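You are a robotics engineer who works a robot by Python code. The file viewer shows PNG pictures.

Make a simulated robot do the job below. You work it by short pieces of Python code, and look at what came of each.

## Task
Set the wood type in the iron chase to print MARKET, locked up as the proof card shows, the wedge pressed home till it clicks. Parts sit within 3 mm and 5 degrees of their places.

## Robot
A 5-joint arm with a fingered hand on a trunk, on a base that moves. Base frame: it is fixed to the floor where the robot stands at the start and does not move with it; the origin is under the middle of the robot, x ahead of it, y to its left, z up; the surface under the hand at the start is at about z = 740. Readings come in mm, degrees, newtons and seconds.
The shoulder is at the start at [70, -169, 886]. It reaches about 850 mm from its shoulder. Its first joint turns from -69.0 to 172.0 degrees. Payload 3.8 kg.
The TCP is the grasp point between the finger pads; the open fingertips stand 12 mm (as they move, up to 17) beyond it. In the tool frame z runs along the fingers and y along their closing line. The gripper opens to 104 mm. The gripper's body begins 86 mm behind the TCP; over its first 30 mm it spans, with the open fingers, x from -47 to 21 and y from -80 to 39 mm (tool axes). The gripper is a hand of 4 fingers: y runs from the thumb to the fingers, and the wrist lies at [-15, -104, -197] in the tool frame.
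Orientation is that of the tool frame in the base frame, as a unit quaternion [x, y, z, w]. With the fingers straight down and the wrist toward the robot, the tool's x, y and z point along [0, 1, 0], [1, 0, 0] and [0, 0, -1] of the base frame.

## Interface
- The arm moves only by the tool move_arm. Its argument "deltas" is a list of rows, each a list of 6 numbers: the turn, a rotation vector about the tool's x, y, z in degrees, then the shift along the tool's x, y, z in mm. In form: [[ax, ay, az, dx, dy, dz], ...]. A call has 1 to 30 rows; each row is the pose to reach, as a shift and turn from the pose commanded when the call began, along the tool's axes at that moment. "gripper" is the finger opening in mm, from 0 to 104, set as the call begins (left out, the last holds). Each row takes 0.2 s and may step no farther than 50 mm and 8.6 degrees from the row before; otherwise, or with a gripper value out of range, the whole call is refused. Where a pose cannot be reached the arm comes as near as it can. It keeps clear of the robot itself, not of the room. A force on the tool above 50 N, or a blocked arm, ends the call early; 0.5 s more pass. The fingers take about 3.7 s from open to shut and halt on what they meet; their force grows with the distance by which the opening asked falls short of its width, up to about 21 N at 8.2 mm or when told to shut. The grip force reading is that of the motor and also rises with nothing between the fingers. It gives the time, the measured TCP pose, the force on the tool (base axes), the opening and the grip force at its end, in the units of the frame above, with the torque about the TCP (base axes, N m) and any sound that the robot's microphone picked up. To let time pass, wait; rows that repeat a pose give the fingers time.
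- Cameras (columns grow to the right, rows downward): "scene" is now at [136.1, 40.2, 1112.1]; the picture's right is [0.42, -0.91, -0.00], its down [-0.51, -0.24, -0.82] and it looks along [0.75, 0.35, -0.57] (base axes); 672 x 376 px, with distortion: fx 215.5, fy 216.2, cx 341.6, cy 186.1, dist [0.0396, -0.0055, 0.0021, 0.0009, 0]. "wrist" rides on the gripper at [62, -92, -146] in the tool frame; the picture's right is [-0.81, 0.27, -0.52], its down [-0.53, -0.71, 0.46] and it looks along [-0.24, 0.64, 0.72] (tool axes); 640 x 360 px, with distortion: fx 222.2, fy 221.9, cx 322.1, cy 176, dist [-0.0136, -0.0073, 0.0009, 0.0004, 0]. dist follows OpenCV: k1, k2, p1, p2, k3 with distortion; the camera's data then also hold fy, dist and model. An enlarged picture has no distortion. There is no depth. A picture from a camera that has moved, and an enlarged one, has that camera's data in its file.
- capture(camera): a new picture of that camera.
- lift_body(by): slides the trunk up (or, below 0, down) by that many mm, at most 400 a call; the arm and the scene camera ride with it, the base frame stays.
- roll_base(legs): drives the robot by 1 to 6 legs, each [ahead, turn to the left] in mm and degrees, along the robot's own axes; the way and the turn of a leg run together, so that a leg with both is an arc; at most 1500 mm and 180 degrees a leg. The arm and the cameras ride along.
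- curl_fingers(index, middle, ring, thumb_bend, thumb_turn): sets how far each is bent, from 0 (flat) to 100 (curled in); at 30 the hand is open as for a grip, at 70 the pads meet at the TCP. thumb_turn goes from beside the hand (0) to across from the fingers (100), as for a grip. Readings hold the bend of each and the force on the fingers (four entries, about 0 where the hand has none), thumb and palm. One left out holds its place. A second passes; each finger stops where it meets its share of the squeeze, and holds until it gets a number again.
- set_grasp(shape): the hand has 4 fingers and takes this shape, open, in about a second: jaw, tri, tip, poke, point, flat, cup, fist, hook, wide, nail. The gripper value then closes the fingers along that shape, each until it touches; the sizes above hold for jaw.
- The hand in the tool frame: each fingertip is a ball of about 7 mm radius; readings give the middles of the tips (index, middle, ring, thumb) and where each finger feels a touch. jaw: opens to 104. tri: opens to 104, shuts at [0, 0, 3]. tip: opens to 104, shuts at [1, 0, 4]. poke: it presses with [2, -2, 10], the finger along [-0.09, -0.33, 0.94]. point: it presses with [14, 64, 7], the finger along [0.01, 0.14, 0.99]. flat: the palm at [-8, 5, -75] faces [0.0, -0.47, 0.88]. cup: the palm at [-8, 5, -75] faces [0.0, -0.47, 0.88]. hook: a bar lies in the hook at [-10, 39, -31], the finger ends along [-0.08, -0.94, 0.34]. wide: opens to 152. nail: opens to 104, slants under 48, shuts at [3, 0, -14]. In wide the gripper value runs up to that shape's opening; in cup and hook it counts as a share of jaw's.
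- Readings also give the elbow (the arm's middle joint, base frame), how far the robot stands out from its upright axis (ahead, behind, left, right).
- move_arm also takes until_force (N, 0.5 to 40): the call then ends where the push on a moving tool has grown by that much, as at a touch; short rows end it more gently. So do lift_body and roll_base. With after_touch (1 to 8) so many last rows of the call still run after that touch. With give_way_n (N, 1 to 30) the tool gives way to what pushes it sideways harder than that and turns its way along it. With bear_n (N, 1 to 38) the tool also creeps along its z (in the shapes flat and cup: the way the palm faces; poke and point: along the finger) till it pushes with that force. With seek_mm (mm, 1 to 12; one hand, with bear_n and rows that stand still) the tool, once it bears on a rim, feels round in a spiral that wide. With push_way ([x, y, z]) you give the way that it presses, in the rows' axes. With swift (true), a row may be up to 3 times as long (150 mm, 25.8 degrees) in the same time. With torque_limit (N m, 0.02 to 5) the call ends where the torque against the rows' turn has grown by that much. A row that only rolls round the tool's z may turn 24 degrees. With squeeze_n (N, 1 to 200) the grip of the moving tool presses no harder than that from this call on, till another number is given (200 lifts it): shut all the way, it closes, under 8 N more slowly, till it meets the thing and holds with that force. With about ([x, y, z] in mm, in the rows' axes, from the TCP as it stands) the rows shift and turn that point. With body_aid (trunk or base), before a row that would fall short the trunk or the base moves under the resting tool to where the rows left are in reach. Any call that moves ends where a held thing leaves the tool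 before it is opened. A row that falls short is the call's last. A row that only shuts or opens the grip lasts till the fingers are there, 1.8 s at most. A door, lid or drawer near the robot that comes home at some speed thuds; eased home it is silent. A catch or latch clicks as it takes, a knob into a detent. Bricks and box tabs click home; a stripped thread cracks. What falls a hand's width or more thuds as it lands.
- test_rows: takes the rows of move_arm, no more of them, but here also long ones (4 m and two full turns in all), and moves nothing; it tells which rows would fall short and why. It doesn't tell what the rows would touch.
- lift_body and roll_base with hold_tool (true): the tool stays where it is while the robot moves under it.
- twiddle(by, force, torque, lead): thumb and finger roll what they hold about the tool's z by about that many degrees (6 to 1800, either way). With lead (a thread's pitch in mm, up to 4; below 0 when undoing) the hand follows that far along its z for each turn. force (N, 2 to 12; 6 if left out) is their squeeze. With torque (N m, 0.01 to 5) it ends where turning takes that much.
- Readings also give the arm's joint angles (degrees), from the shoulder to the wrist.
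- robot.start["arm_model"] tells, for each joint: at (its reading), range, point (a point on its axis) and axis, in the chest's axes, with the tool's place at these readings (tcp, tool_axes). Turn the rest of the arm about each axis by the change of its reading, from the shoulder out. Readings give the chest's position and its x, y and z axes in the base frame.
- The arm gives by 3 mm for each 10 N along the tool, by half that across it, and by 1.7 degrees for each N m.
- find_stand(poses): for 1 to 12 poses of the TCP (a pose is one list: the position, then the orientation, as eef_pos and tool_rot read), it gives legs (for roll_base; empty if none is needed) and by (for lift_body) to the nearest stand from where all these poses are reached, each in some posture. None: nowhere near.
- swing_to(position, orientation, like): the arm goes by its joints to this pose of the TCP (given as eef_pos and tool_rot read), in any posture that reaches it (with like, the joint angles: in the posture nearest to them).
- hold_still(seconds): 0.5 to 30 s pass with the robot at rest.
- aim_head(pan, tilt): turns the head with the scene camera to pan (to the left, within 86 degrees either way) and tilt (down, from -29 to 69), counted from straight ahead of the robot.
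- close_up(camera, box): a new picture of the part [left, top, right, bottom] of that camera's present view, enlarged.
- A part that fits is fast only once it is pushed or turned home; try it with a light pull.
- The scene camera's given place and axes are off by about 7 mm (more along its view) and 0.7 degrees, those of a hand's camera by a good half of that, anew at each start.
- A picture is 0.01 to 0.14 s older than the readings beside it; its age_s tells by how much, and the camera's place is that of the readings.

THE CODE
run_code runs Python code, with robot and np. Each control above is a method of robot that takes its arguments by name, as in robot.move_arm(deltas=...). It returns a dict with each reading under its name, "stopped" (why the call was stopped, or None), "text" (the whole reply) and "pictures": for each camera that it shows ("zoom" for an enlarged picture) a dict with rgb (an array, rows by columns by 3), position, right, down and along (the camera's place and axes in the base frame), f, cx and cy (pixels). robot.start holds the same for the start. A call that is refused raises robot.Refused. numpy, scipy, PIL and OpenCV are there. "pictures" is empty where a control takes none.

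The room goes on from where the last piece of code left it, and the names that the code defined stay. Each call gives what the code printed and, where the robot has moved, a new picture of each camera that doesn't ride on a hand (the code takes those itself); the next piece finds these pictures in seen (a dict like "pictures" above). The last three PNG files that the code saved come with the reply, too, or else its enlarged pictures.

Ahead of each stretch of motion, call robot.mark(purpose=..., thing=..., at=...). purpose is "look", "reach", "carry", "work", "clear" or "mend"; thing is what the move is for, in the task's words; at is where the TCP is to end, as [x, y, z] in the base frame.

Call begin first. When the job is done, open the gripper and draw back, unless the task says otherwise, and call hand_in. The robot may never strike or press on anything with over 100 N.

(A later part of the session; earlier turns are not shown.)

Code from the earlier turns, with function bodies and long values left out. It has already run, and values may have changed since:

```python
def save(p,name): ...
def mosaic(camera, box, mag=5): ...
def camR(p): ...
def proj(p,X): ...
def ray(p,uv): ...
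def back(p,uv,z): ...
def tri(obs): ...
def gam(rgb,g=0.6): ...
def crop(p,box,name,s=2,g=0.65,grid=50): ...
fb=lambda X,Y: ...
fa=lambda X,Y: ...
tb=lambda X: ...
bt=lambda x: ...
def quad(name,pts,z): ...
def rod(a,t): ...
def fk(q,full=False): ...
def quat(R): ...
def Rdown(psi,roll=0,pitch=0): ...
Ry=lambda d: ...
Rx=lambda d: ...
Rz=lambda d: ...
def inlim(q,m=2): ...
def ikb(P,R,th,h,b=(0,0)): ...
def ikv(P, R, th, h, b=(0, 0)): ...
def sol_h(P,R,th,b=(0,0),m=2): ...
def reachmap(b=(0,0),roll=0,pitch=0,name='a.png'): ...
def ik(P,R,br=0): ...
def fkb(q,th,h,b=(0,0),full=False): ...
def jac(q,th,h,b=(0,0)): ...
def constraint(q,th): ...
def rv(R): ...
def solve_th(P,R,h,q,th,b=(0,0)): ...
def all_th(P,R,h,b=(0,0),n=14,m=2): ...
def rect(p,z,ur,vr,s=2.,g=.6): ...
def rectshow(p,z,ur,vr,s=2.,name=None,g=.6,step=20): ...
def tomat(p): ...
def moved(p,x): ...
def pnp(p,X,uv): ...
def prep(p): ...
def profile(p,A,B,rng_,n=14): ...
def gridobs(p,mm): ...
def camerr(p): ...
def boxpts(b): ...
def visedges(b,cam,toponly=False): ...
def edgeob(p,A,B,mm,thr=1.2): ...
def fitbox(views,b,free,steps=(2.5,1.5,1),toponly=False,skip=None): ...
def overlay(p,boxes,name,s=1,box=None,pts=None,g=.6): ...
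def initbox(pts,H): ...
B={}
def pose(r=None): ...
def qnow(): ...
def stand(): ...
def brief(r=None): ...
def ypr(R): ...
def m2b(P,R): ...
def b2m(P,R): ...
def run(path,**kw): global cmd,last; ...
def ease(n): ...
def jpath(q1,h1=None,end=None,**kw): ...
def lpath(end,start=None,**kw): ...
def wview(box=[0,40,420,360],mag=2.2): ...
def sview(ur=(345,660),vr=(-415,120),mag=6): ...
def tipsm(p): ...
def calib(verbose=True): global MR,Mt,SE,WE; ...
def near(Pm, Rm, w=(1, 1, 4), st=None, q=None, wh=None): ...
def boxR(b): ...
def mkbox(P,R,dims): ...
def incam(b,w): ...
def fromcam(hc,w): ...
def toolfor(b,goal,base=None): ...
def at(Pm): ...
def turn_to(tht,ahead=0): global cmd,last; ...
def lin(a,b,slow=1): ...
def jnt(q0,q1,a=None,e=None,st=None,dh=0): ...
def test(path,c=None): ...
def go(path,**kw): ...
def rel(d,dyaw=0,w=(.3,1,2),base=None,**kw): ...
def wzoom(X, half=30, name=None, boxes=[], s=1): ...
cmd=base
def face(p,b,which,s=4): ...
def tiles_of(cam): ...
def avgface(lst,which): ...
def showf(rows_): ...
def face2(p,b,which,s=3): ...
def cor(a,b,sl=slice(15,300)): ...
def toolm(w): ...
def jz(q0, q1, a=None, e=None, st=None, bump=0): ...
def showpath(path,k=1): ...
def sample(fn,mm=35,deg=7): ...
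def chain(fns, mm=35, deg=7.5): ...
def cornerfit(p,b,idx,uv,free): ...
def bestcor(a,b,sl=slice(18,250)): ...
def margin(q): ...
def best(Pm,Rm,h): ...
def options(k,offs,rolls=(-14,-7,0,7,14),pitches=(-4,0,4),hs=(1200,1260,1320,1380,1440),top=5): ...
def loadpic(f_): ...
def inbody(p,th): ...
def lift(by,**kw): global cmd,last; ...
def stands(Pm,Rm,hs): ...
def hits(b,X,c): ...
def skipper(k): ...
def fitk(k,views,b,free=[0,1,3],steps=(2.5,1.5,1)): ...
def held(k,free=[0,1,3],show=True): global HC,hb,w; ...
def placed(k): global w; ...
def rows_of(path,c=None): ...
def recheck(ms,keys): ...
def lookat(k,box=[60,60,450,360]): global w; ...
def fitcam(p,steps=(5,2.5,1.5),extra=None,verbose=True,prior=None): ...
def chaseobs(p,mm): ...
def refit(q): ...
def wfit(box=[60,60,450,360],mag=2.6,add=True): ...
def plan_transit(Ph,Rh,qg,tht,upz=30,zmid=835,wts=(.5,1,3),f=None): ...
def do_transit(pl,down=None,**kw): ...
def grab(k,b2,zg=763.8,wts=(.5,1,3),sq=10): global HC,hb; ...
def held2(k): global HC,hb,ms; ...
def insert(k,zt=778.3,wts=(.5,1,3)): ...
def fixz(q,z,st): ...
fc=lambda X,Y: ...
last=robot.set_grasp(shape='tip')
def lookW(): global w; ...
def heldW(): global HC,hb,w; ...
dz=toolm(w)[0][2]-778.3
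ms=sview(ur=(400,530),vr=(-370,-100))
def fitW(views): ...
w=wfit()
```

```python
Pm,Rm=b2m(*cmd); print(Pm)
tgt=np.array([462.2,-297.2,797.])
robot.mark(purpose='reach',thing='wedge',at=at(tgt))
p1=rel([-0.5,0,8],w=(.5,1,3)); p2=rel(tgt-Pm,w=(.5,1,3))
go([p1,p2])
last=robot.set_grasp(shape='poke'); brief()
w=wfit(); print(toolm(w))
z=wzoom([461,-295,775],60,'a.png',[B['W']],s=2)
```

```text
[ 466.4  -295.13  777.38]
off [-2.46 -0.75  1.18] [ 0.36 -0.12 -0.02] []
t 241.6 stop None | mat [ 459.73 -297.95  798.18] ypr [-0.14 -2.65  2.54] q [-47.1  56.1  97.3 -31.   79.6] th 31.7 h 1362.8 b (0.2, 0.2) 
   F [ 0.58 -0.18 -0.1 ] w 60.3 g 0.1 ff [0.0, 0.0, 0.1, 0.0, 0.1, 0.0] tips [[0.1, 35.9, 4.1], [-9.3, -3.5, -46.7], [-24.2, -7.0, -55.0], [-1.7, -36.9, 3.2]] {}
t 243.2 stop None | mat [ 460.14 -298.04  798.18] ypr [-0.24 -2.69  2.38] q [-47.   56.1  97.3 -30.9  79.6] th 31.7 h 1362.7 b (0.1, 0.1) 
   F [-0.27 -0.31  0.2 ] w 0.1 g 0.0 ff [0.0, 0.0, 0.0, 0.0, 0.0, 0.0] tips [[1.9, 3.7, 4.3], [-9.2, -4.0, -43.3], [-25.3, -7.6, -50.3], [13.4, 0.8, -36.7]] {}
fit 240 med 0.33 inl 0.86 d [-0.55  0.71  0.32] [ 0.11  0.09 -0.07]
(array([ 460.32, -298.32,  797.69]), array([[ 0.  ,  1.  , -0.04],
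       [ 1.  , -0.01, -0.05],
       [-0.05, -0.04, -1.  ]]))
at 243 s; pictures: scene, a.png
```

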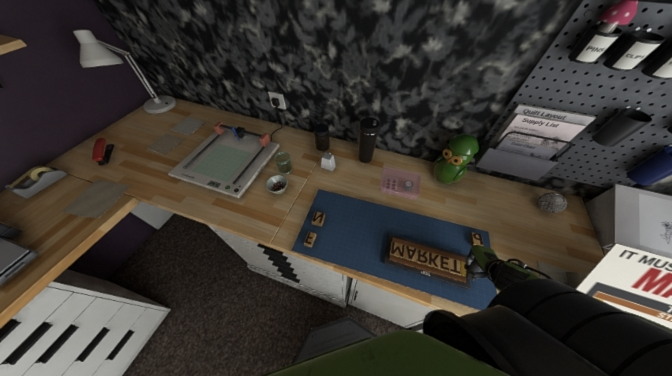

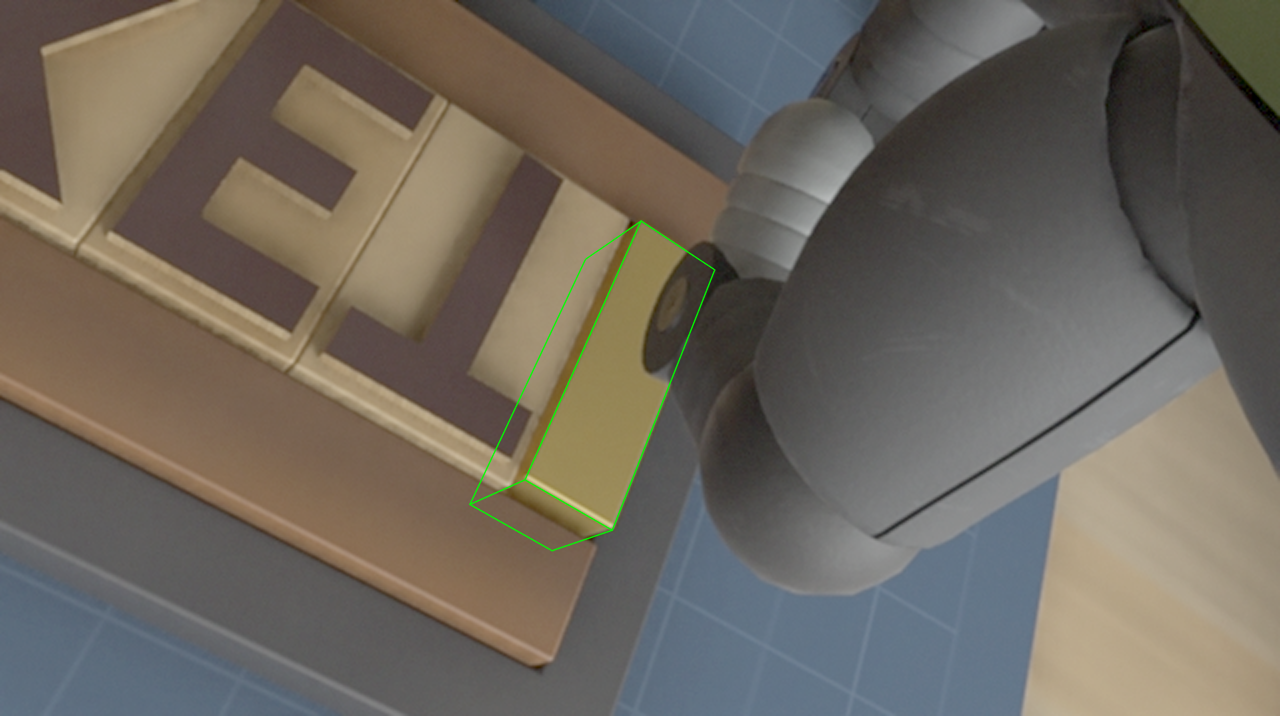

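```python
Pm,Rm=b2m(*cmd)
tg=np.array([461.0,-296.6,0])
robot.mark(purpose='work',thing='wedge',at=at([461,-296.6,780]))
zs=[792,787,784,782.5,781,779.5,778,776.5,775,773.5,772]
path=[rel(np.r_[tg[:2],z_]-Pm,w=(.5,1,3)) for z_ in zs]
go(path,until_force=18)
print(last['text'])
w=wfit(); print(toolm(w))
z=wzoom([461,-295,770],50,'a.png',[B['W']],s=2)
```

```text
off [ 0.52 -1.57  4.98] [ 0.02 -0.26 -0.16] ['touch: [[5.0, 1.1, 10.6], -, -, -]', 'heard: snap']
t 245.9 stop None | mat [ 461.52 -298.17  776.98] ypr [-0.   -2.81  1.5 ] q [-42.7  50.7  92.7 -28.6  73.1] th 31.7 h 1363.1 b (-1.7, -0.2) 
   F [ 0.81 -4.43 14.5 ] w 0.1 g 0.0 ff [15.2, 0.0, 0.0, 0.0, 0.1, 0.0] tips [[3.1, -1.0, 2.5], [-9.6, -3.3, -46.5], [-24.7, -7.1, -55.2], [5.6, -3.4, -41.6]] {'touch': [[5.0, 1.1, 10.6], None, None, None], 'heard': 'snap'}
time: 245.9
eef_pos: [542.2, -60.8, 783.4]
tool_rot: [0.526, 0.85, -0.024, 0.014]
ft_force: [2.7, -3.6, 14.5]
moment: [0.07, 0.0, 0.01]
width: 0.1
grip_force: 0.0
shape: poke
bend: [72.0, 93.0, 95.0, 100.0, 100.0]
finger forces: [15.2, 0.0, 0.0, 0.0, 0.1, 0.0]
fingertips: [[3.1, -1.0, 2.5], [-9.6, -3.3, -46.5], [-24.7, -7.1, -55.2], [5.6, -3.4, -41.6]]
touch: [[5.0, 1.1, 10.6], -, -, -]
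joint angles: [-42.7, 50.7, 0.0, 92.7, 0.0, -28.6, 73.1]
elbow: [343.2, -273.1, 1185.5]
joints allow a turn about the tool's z of: [0.0, 0.0]
trunk travel left (down, up): [-816.0, 124.0]
robot x, y, heading: [0.8, 4.1, 58.2]
stands out: [283.0, 272.0, 309.0, 545.0]
chest position: [-1.7, -0.2, 1363.1]
chest axes: [[0.5275, 0.8495, 0.0009], [-0.8495, 0.5275, -0.0007], [-0.001, -0.0004, 1.0]]
head pan, tilt: [-14.9, 54.0]
heard: snap
fit 217 med 0.34 inl 0.75 d [-0.04  1.12 -0.31] [ 0.05  0.04 -0.  ]
(array([ 461.12, -297.51,  778.03]), array([[ 0.  ,  1.  , -0.03],
       [ 1.  , -0.  , -0.05],
       [-0.05, -0.03, -1.  ]]))
at 246 s; pictures: scene, a.png
```

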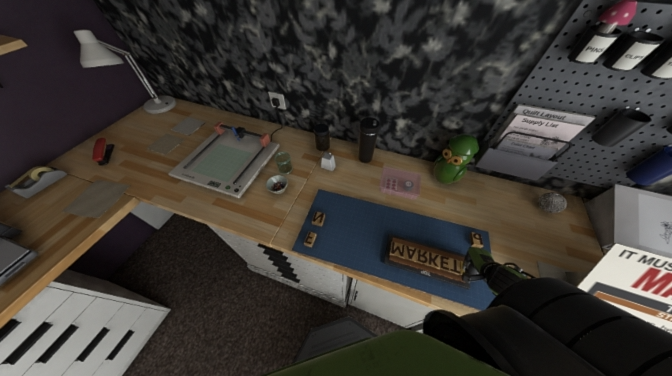

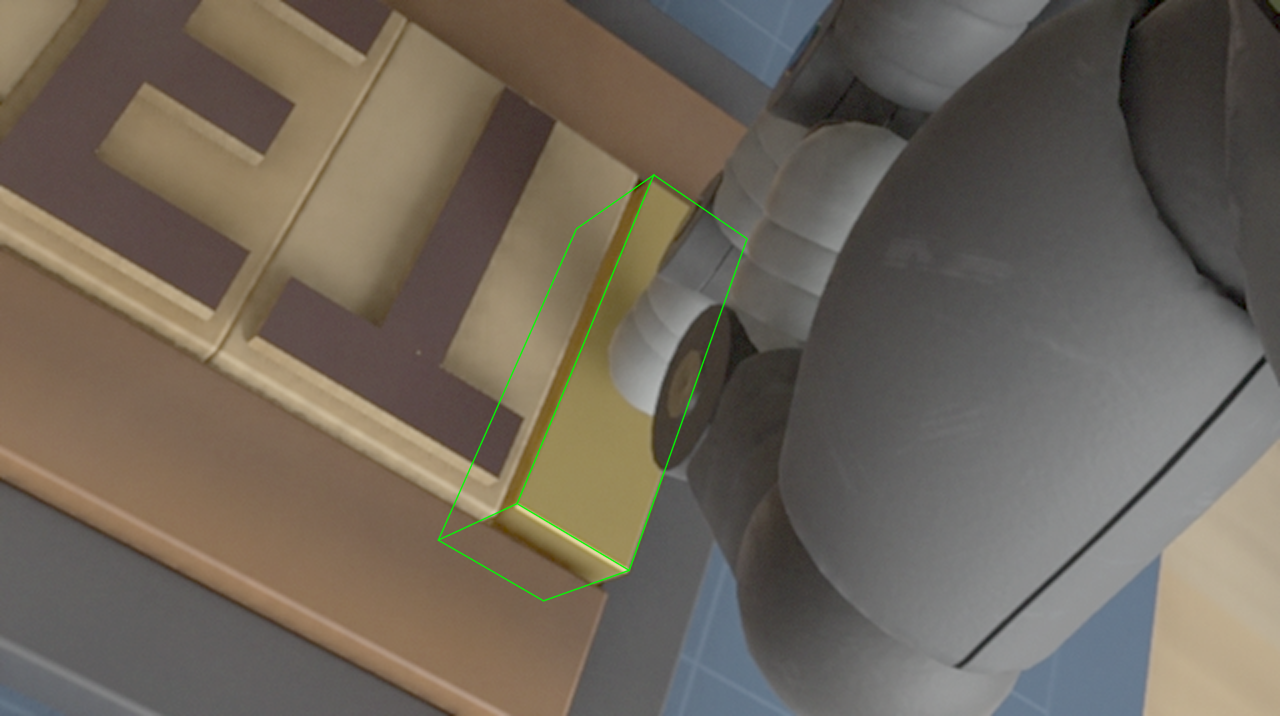

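```python
Pm,Rm=b2m(*cmd); print(Pm)
end=np.array([455.,-310.,870.])
a=rel([0,0,28],w=(.5,1,3))
mids=[rel((np.r_[Pm[:2],800]+s*(end-np.r_[Pm[:2],800]))-Pm,w=(.5,1,3)) for s in (.4,.8,1.)]
path=[rel([0,0,11],w=(.5,1,3)),a]+mids
print(test(path))
print([np.round(ypr(b2m(*p)[1]),1) for p in path], near(*b2m(*path[-1]))[1])
```

```text
[ 461.52 -298.17  776.98]
every row is in reach
[array([-0. , -2.8,  1.8]), array([ 0. , -2.8,  2.5]), array([ 0. , -3. ,  4.7]), array([ 0.2, -9. ,  8.5]), array([  0.1, -15.3,   6.2])] [-67.99  87.95 113.48 -50.97 109.76]
at 246 s; pictures: scene
```

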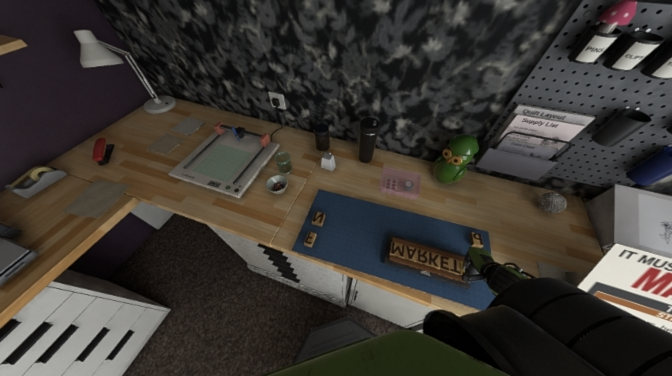

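```python
robot.mark(purpose='clear',thing='wedge',at=at([461.5,-298.2,885]))
go([rel([0,0,11],w=(.5,1,3)),rel([0,0,33],w=(.5,1,3))])
w=wfit(); w_near=w
z=wzoom([461,-280,770],70,'a.png',[B['W'],B['T']],s=2)
lift(75)
last=robot.set_grasp(shape='jaw'); brief()
ms=sview(ur=(400,530),vr=(-370,60))
recheck(ms,['M','A','R','K','E','T','s1','s2'])
print(fitW([w_near,ms]))
overlay(ms,[],'b.png',2)
```

```text
off [-3.22  0.94 -3.4 ] [0.27 0.04 0.12] []
t 246.8 stop None | mat [ 458.3  -297.24  806.58] ypr [-0.12 -2.8   2.99] q [-49.   58.8  99.5 -32.1  82.6] th 31.7 h 1363.1 b (1.1, -0.2) 
   F [ 0.45 -0.22  1.  ] w 0.1 g 0.1 ff [0.0, 0.0, 0.1, 0.0, 0.0, 0.0] tips [[2.2, -0.8, 2.3], [-9.6, -3.3, -46.5], [-24.7, -7.1, -55.2], [5.6, -3.4, -41.6]] {}
fit 250 med 0.38 inl 0.85 d [0.01 1.43 0.05] [-0.06  0.14 -0.05]
[]
t 248.3 stop None | mat [ 459.15 -295.98  881.88] ypr [-0.22 -2.89  2.92] q [-49.   58.7  99.4 -32.1  82.5] th 31.7 h 1437.8 b (0.6, 0.3) 
   F [ 1.16  0.76 -0.3 ] w 0.1 g 0.1 ff [0.1, 0.1, 0.1, 0.1, 0.0, 0.0] tips [[3.3, 1.6, 3.0], [-9.6, -3.3, -46.5], [-24.7, -7.1, -55.2], [5.6, -3.4, -41.6]] {}
t 249.2 stop None | mat [ 459.11 -295.85  882.18] ypr [-0.12 -2.89  2.93] q [-49.   58.8  99.5 -32.1  82.6] th 31.7 h 1437.8 b (0.5, 0.4) 
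   F [ 0.05 -0.36 -0.5 ] w 98.3 g 0.1 ff [0.1, 0.0, 0.1, 0.1, 0.0, 0.0] tips [[5.2, 53.7, 3.9], [-10.6, 56.1, 3.6], [-26.8, 53.9, 2.6], [-0.2, -57.0, 2.0]] {}
fit 263 med 0.17 inl 0.98
M [460.84 -67.97 180.16] [0.25 1.33 0.16] (32, 0.5)
A [ 460.6  -116.31  179.76] [-0.04 -0.11 -0.24] (24, 0.71)
R [ 460.08 -157.8   179.82] [-0.68 -0.58  0.17] (27, 0.67)
K [ 460.34 -197.17  179.44] [-0.54 -0.38 -0.3 ] (27, 0.56)
E [ 459.98 -232.94  179.7 ] [-0.57  0.11 -0.02] (25, 0.88)
T [ 459.58 -267.74  179.28] [-0.79  0.05  0.82] (27, 0.78)
s1 [ 495.93 -174.47   -0.15] [ 0.03  0.03 -0.03] (45, 0.91)
s2 [ 424.47 -173.82   -0.03] [-2.23  0.48 -0.03] (57, 0.56)
(array([ 460.78, -294.71,  749.19,  179.34,   48.2 ,   15.7 ,   20.7 ]), (36, 0.97))
(array([ 460.78, -294.71,  749.19,  179.34,   48.2 ,   15.7 ,   20.7 ]), (36, 0.97))
(array([ 460.78, -294.71,  749.18,  179.34,   48.2 ,   15.7 ,   20.7 ]), (36, 0.97))
(array([ 460.78, -294.71,  749.19,  179.34,   48.2 ,   15.7 ,   20.7 ]), (36, 0.97))
(array([ 460.78, -294.71,  749.19,  179.34,   48.2 ,   15.7 ,   20.7 ]), (36, 0.97))
[ 460.78 -294.71  749.19  179.34   48.2    15.7    20.7 ]
at 249 s; pictures: scene, a.png, b.png
```

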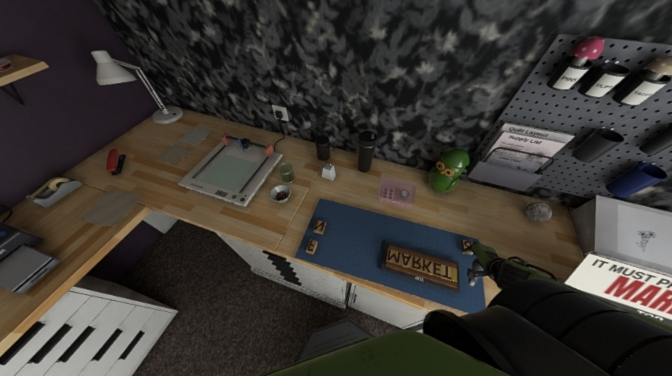

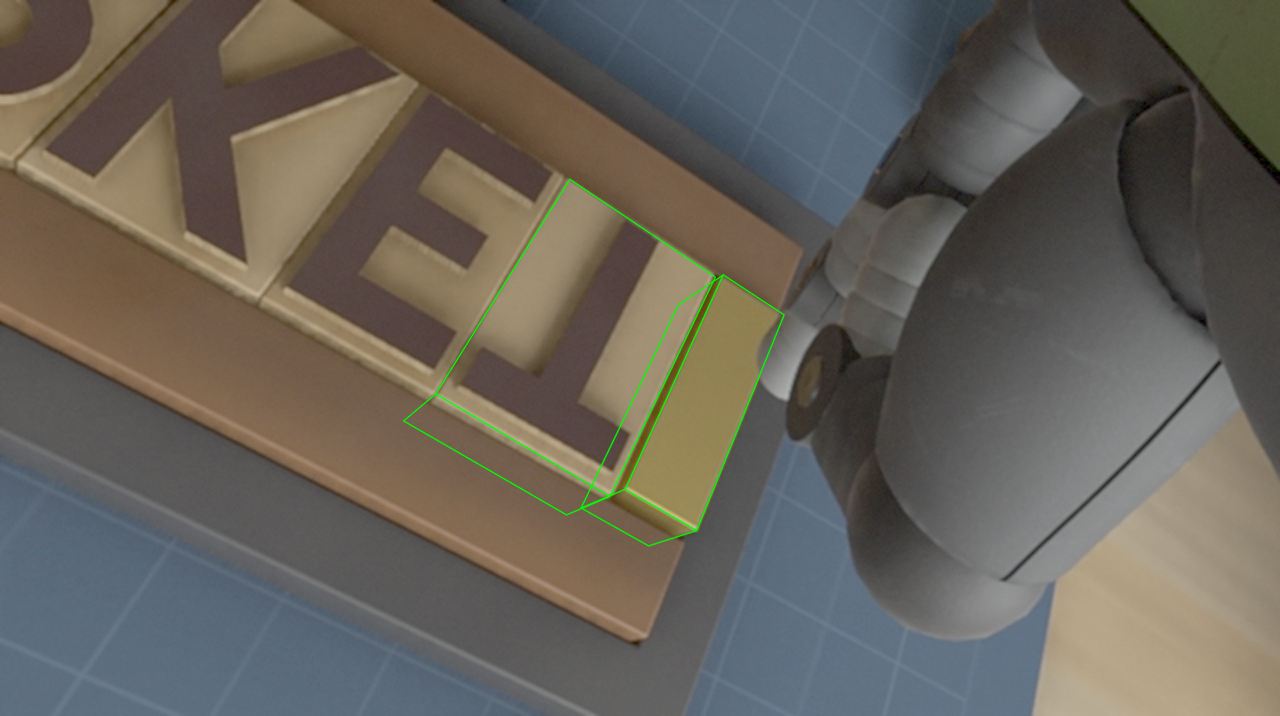

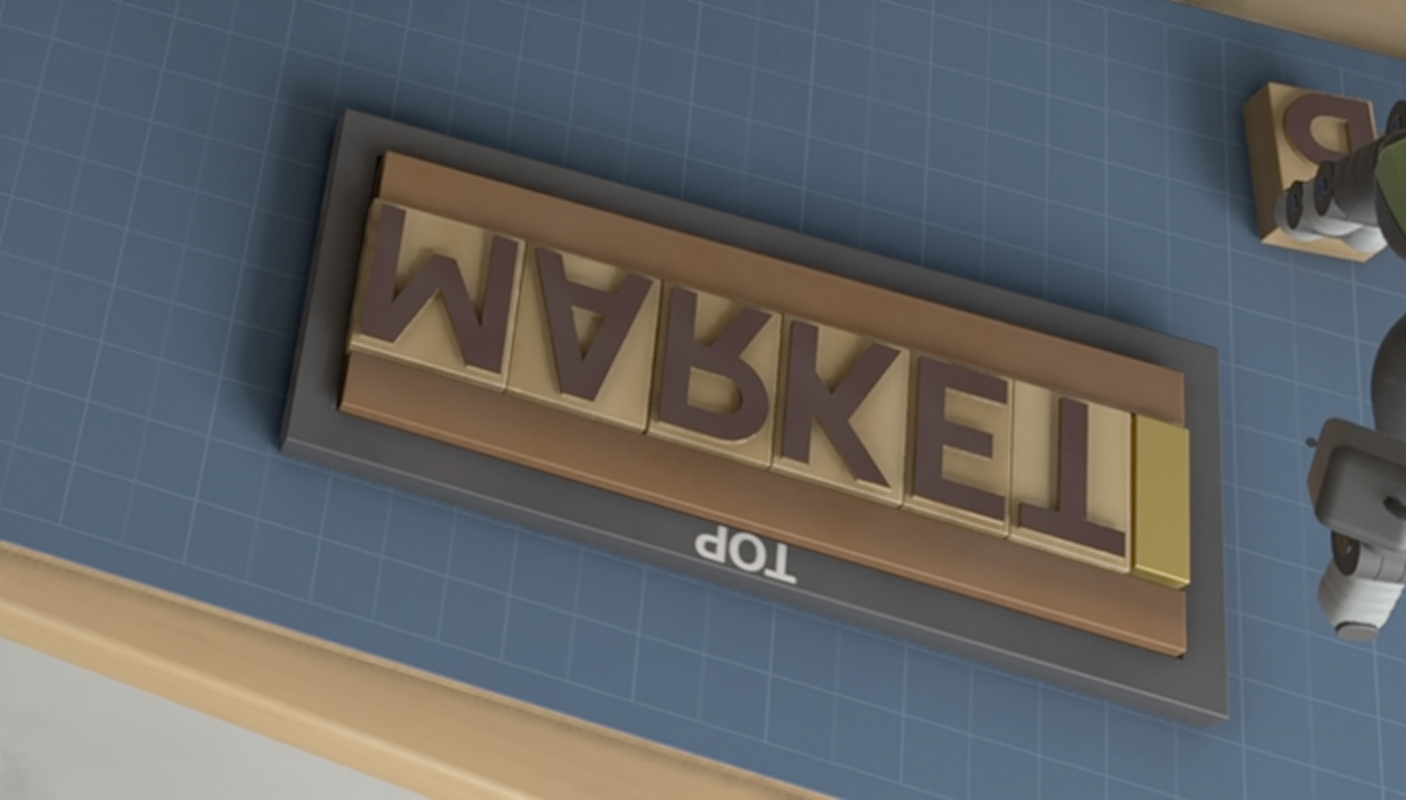

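```python
w=wfit()
z=wzoom([461,-175,766],95,'a.png',[B[k] for k in ['M','A','R','K','E','T','s1','s2','W']],s=2)
overlay(ms,[B[k] for k in ['M','A','R','K','E','T','s1','s2','W']],'b.png',2)
print({k:np.round(B[k][:4],1) for k in B})
m2=sview(ur=(380,620),vr=(-380,330))
overlay(m2,[B[k] for k in ['N','F','P']],'c.png',2)
```

```text
fit 342 med 0.34 inl 0.88 d [-0.04 -0.29 -1.24] [ 0.06  0.06 -0.11]
{'M': array([460.6, -69.3, 748. , 180. ]), 'R': array([ 460.8, -157.2,  748. ,  179.6]), 'E': array([ 460.5, -233. ,  748. ,  179.7]), 'T': array([ 460.4, -267.8,  748. ,  178.5]), 'N': array([502.3, 257.2, 744. ,   2.6]), 'F': array([410.1, 257.2, 744. ,  -0.3]), 'W': array([ 461.2, -294.7,  749.2,  179.2]), 'A': array([ 460.6, -116.2,  748. ,  180. ]), 'K': array([ 460.9, -196.8,  748. ,  179.7]), 'P': array([ 594.3, -353. ,  744. ,    5. ]), 's1': array([ 495.9, -174.5,  748. ,   -0.1]), 's2': array([ 426.7, -174.3,  748. ,    0. ])}
fit 698 med 0.16 inl 0.98
at 249 s; pictures: a.png, b.png
```

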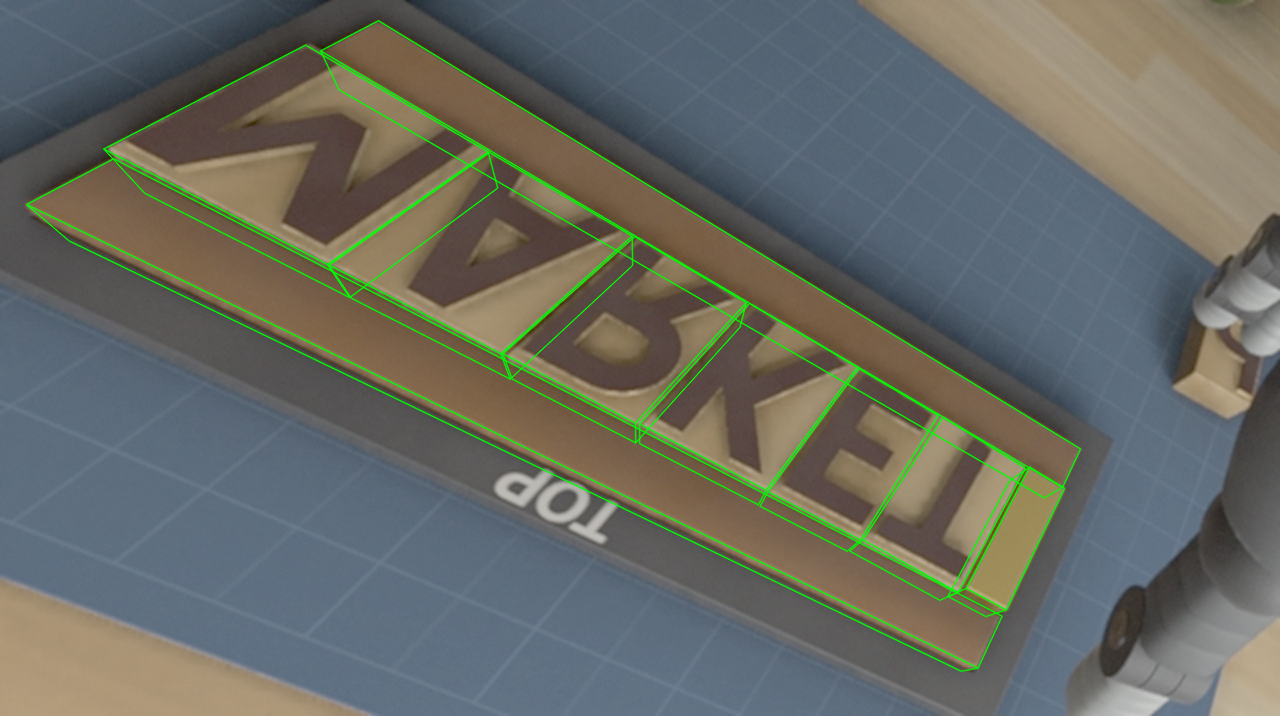

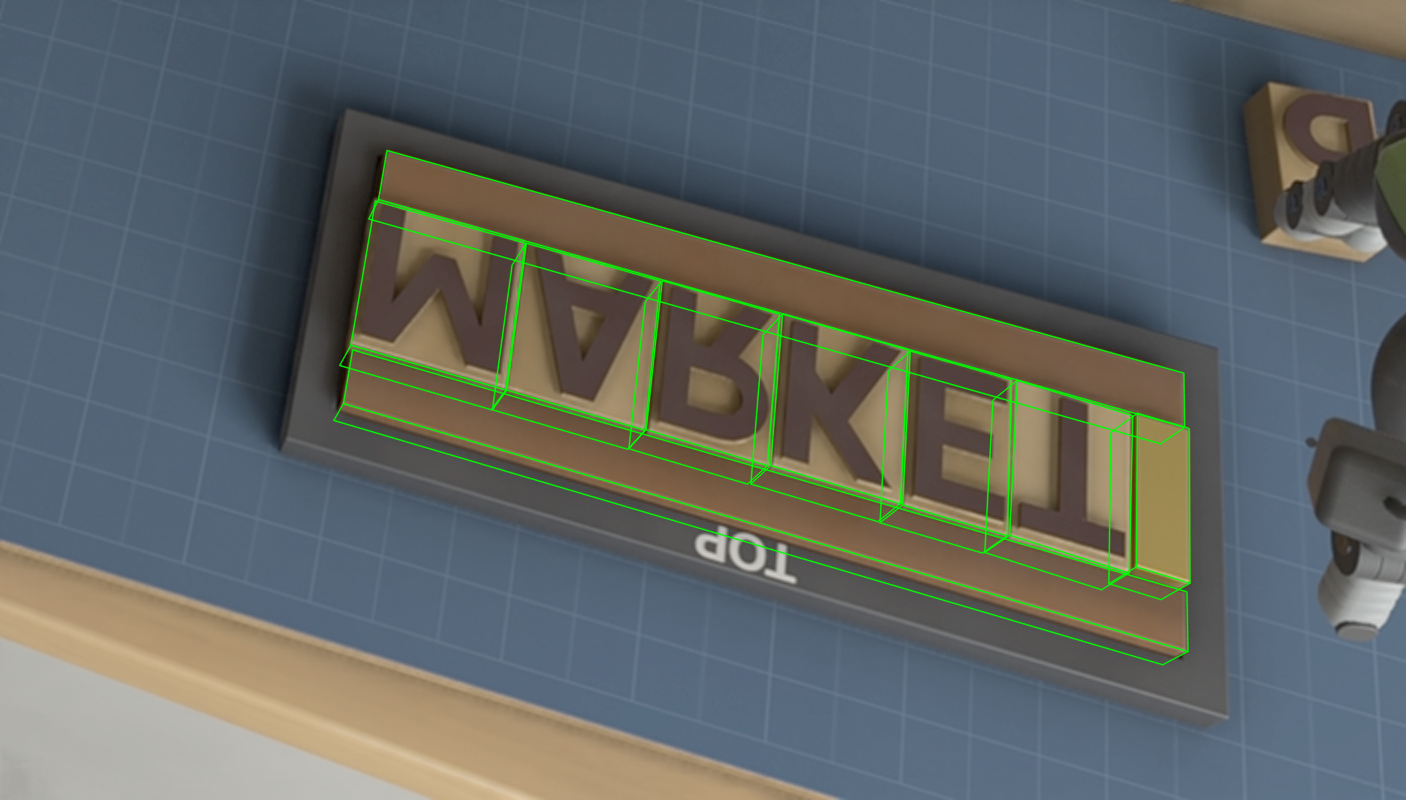

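```python
overlay(m2,[B[k] for k in ['N','F','P']],'a.png',2)
print(m2['rgb'].shape)
```

```text
(636, 1123, 3)
at 249 s; pictures: none, as the robot has not moved
```

```python
from PIL import Image
im=Image.open('a.png'); print(im.size); im.resize((1400,793)).save('d.png')
```

```text
(2246, 1272)
at 249 s; pictures: d.png
```

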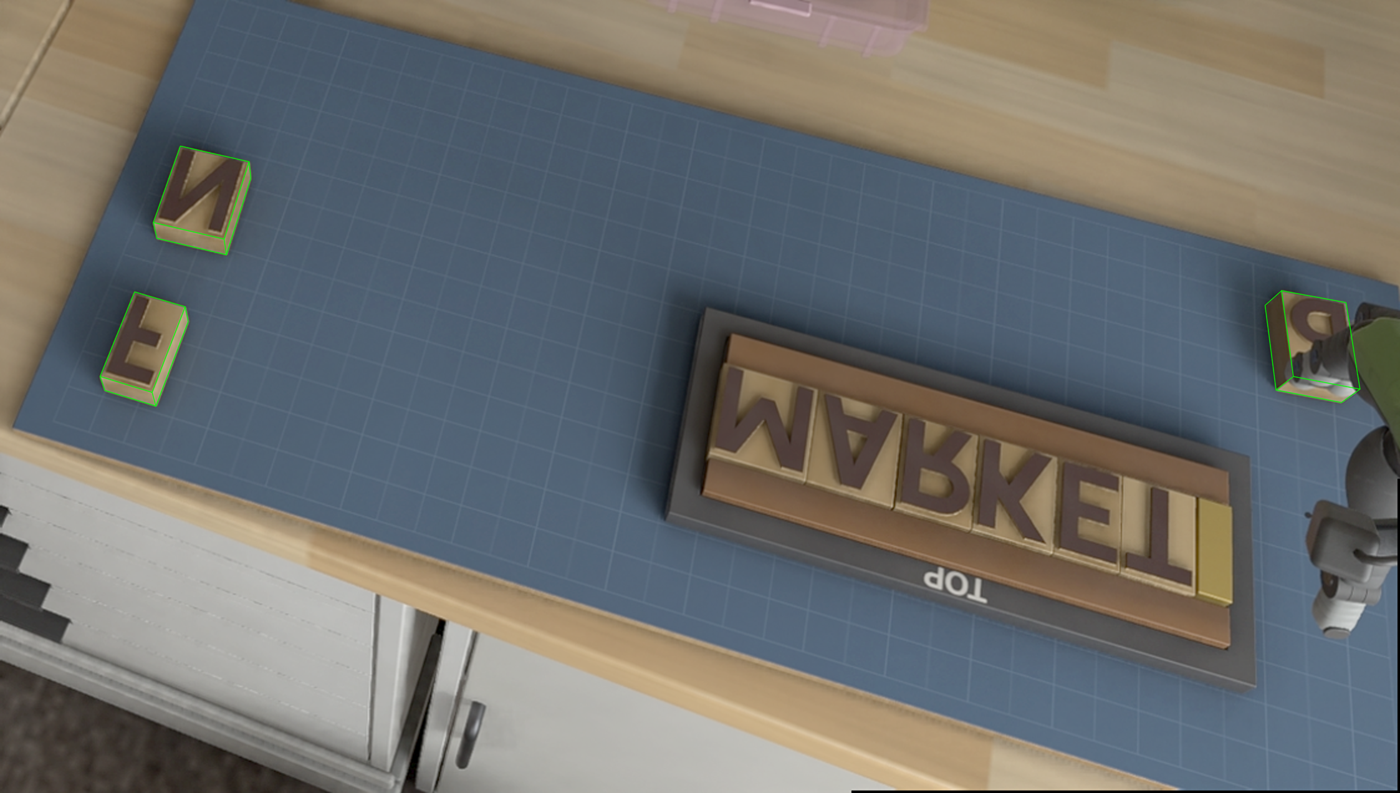

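Request:
hand_in()

```text
Handed in.
```

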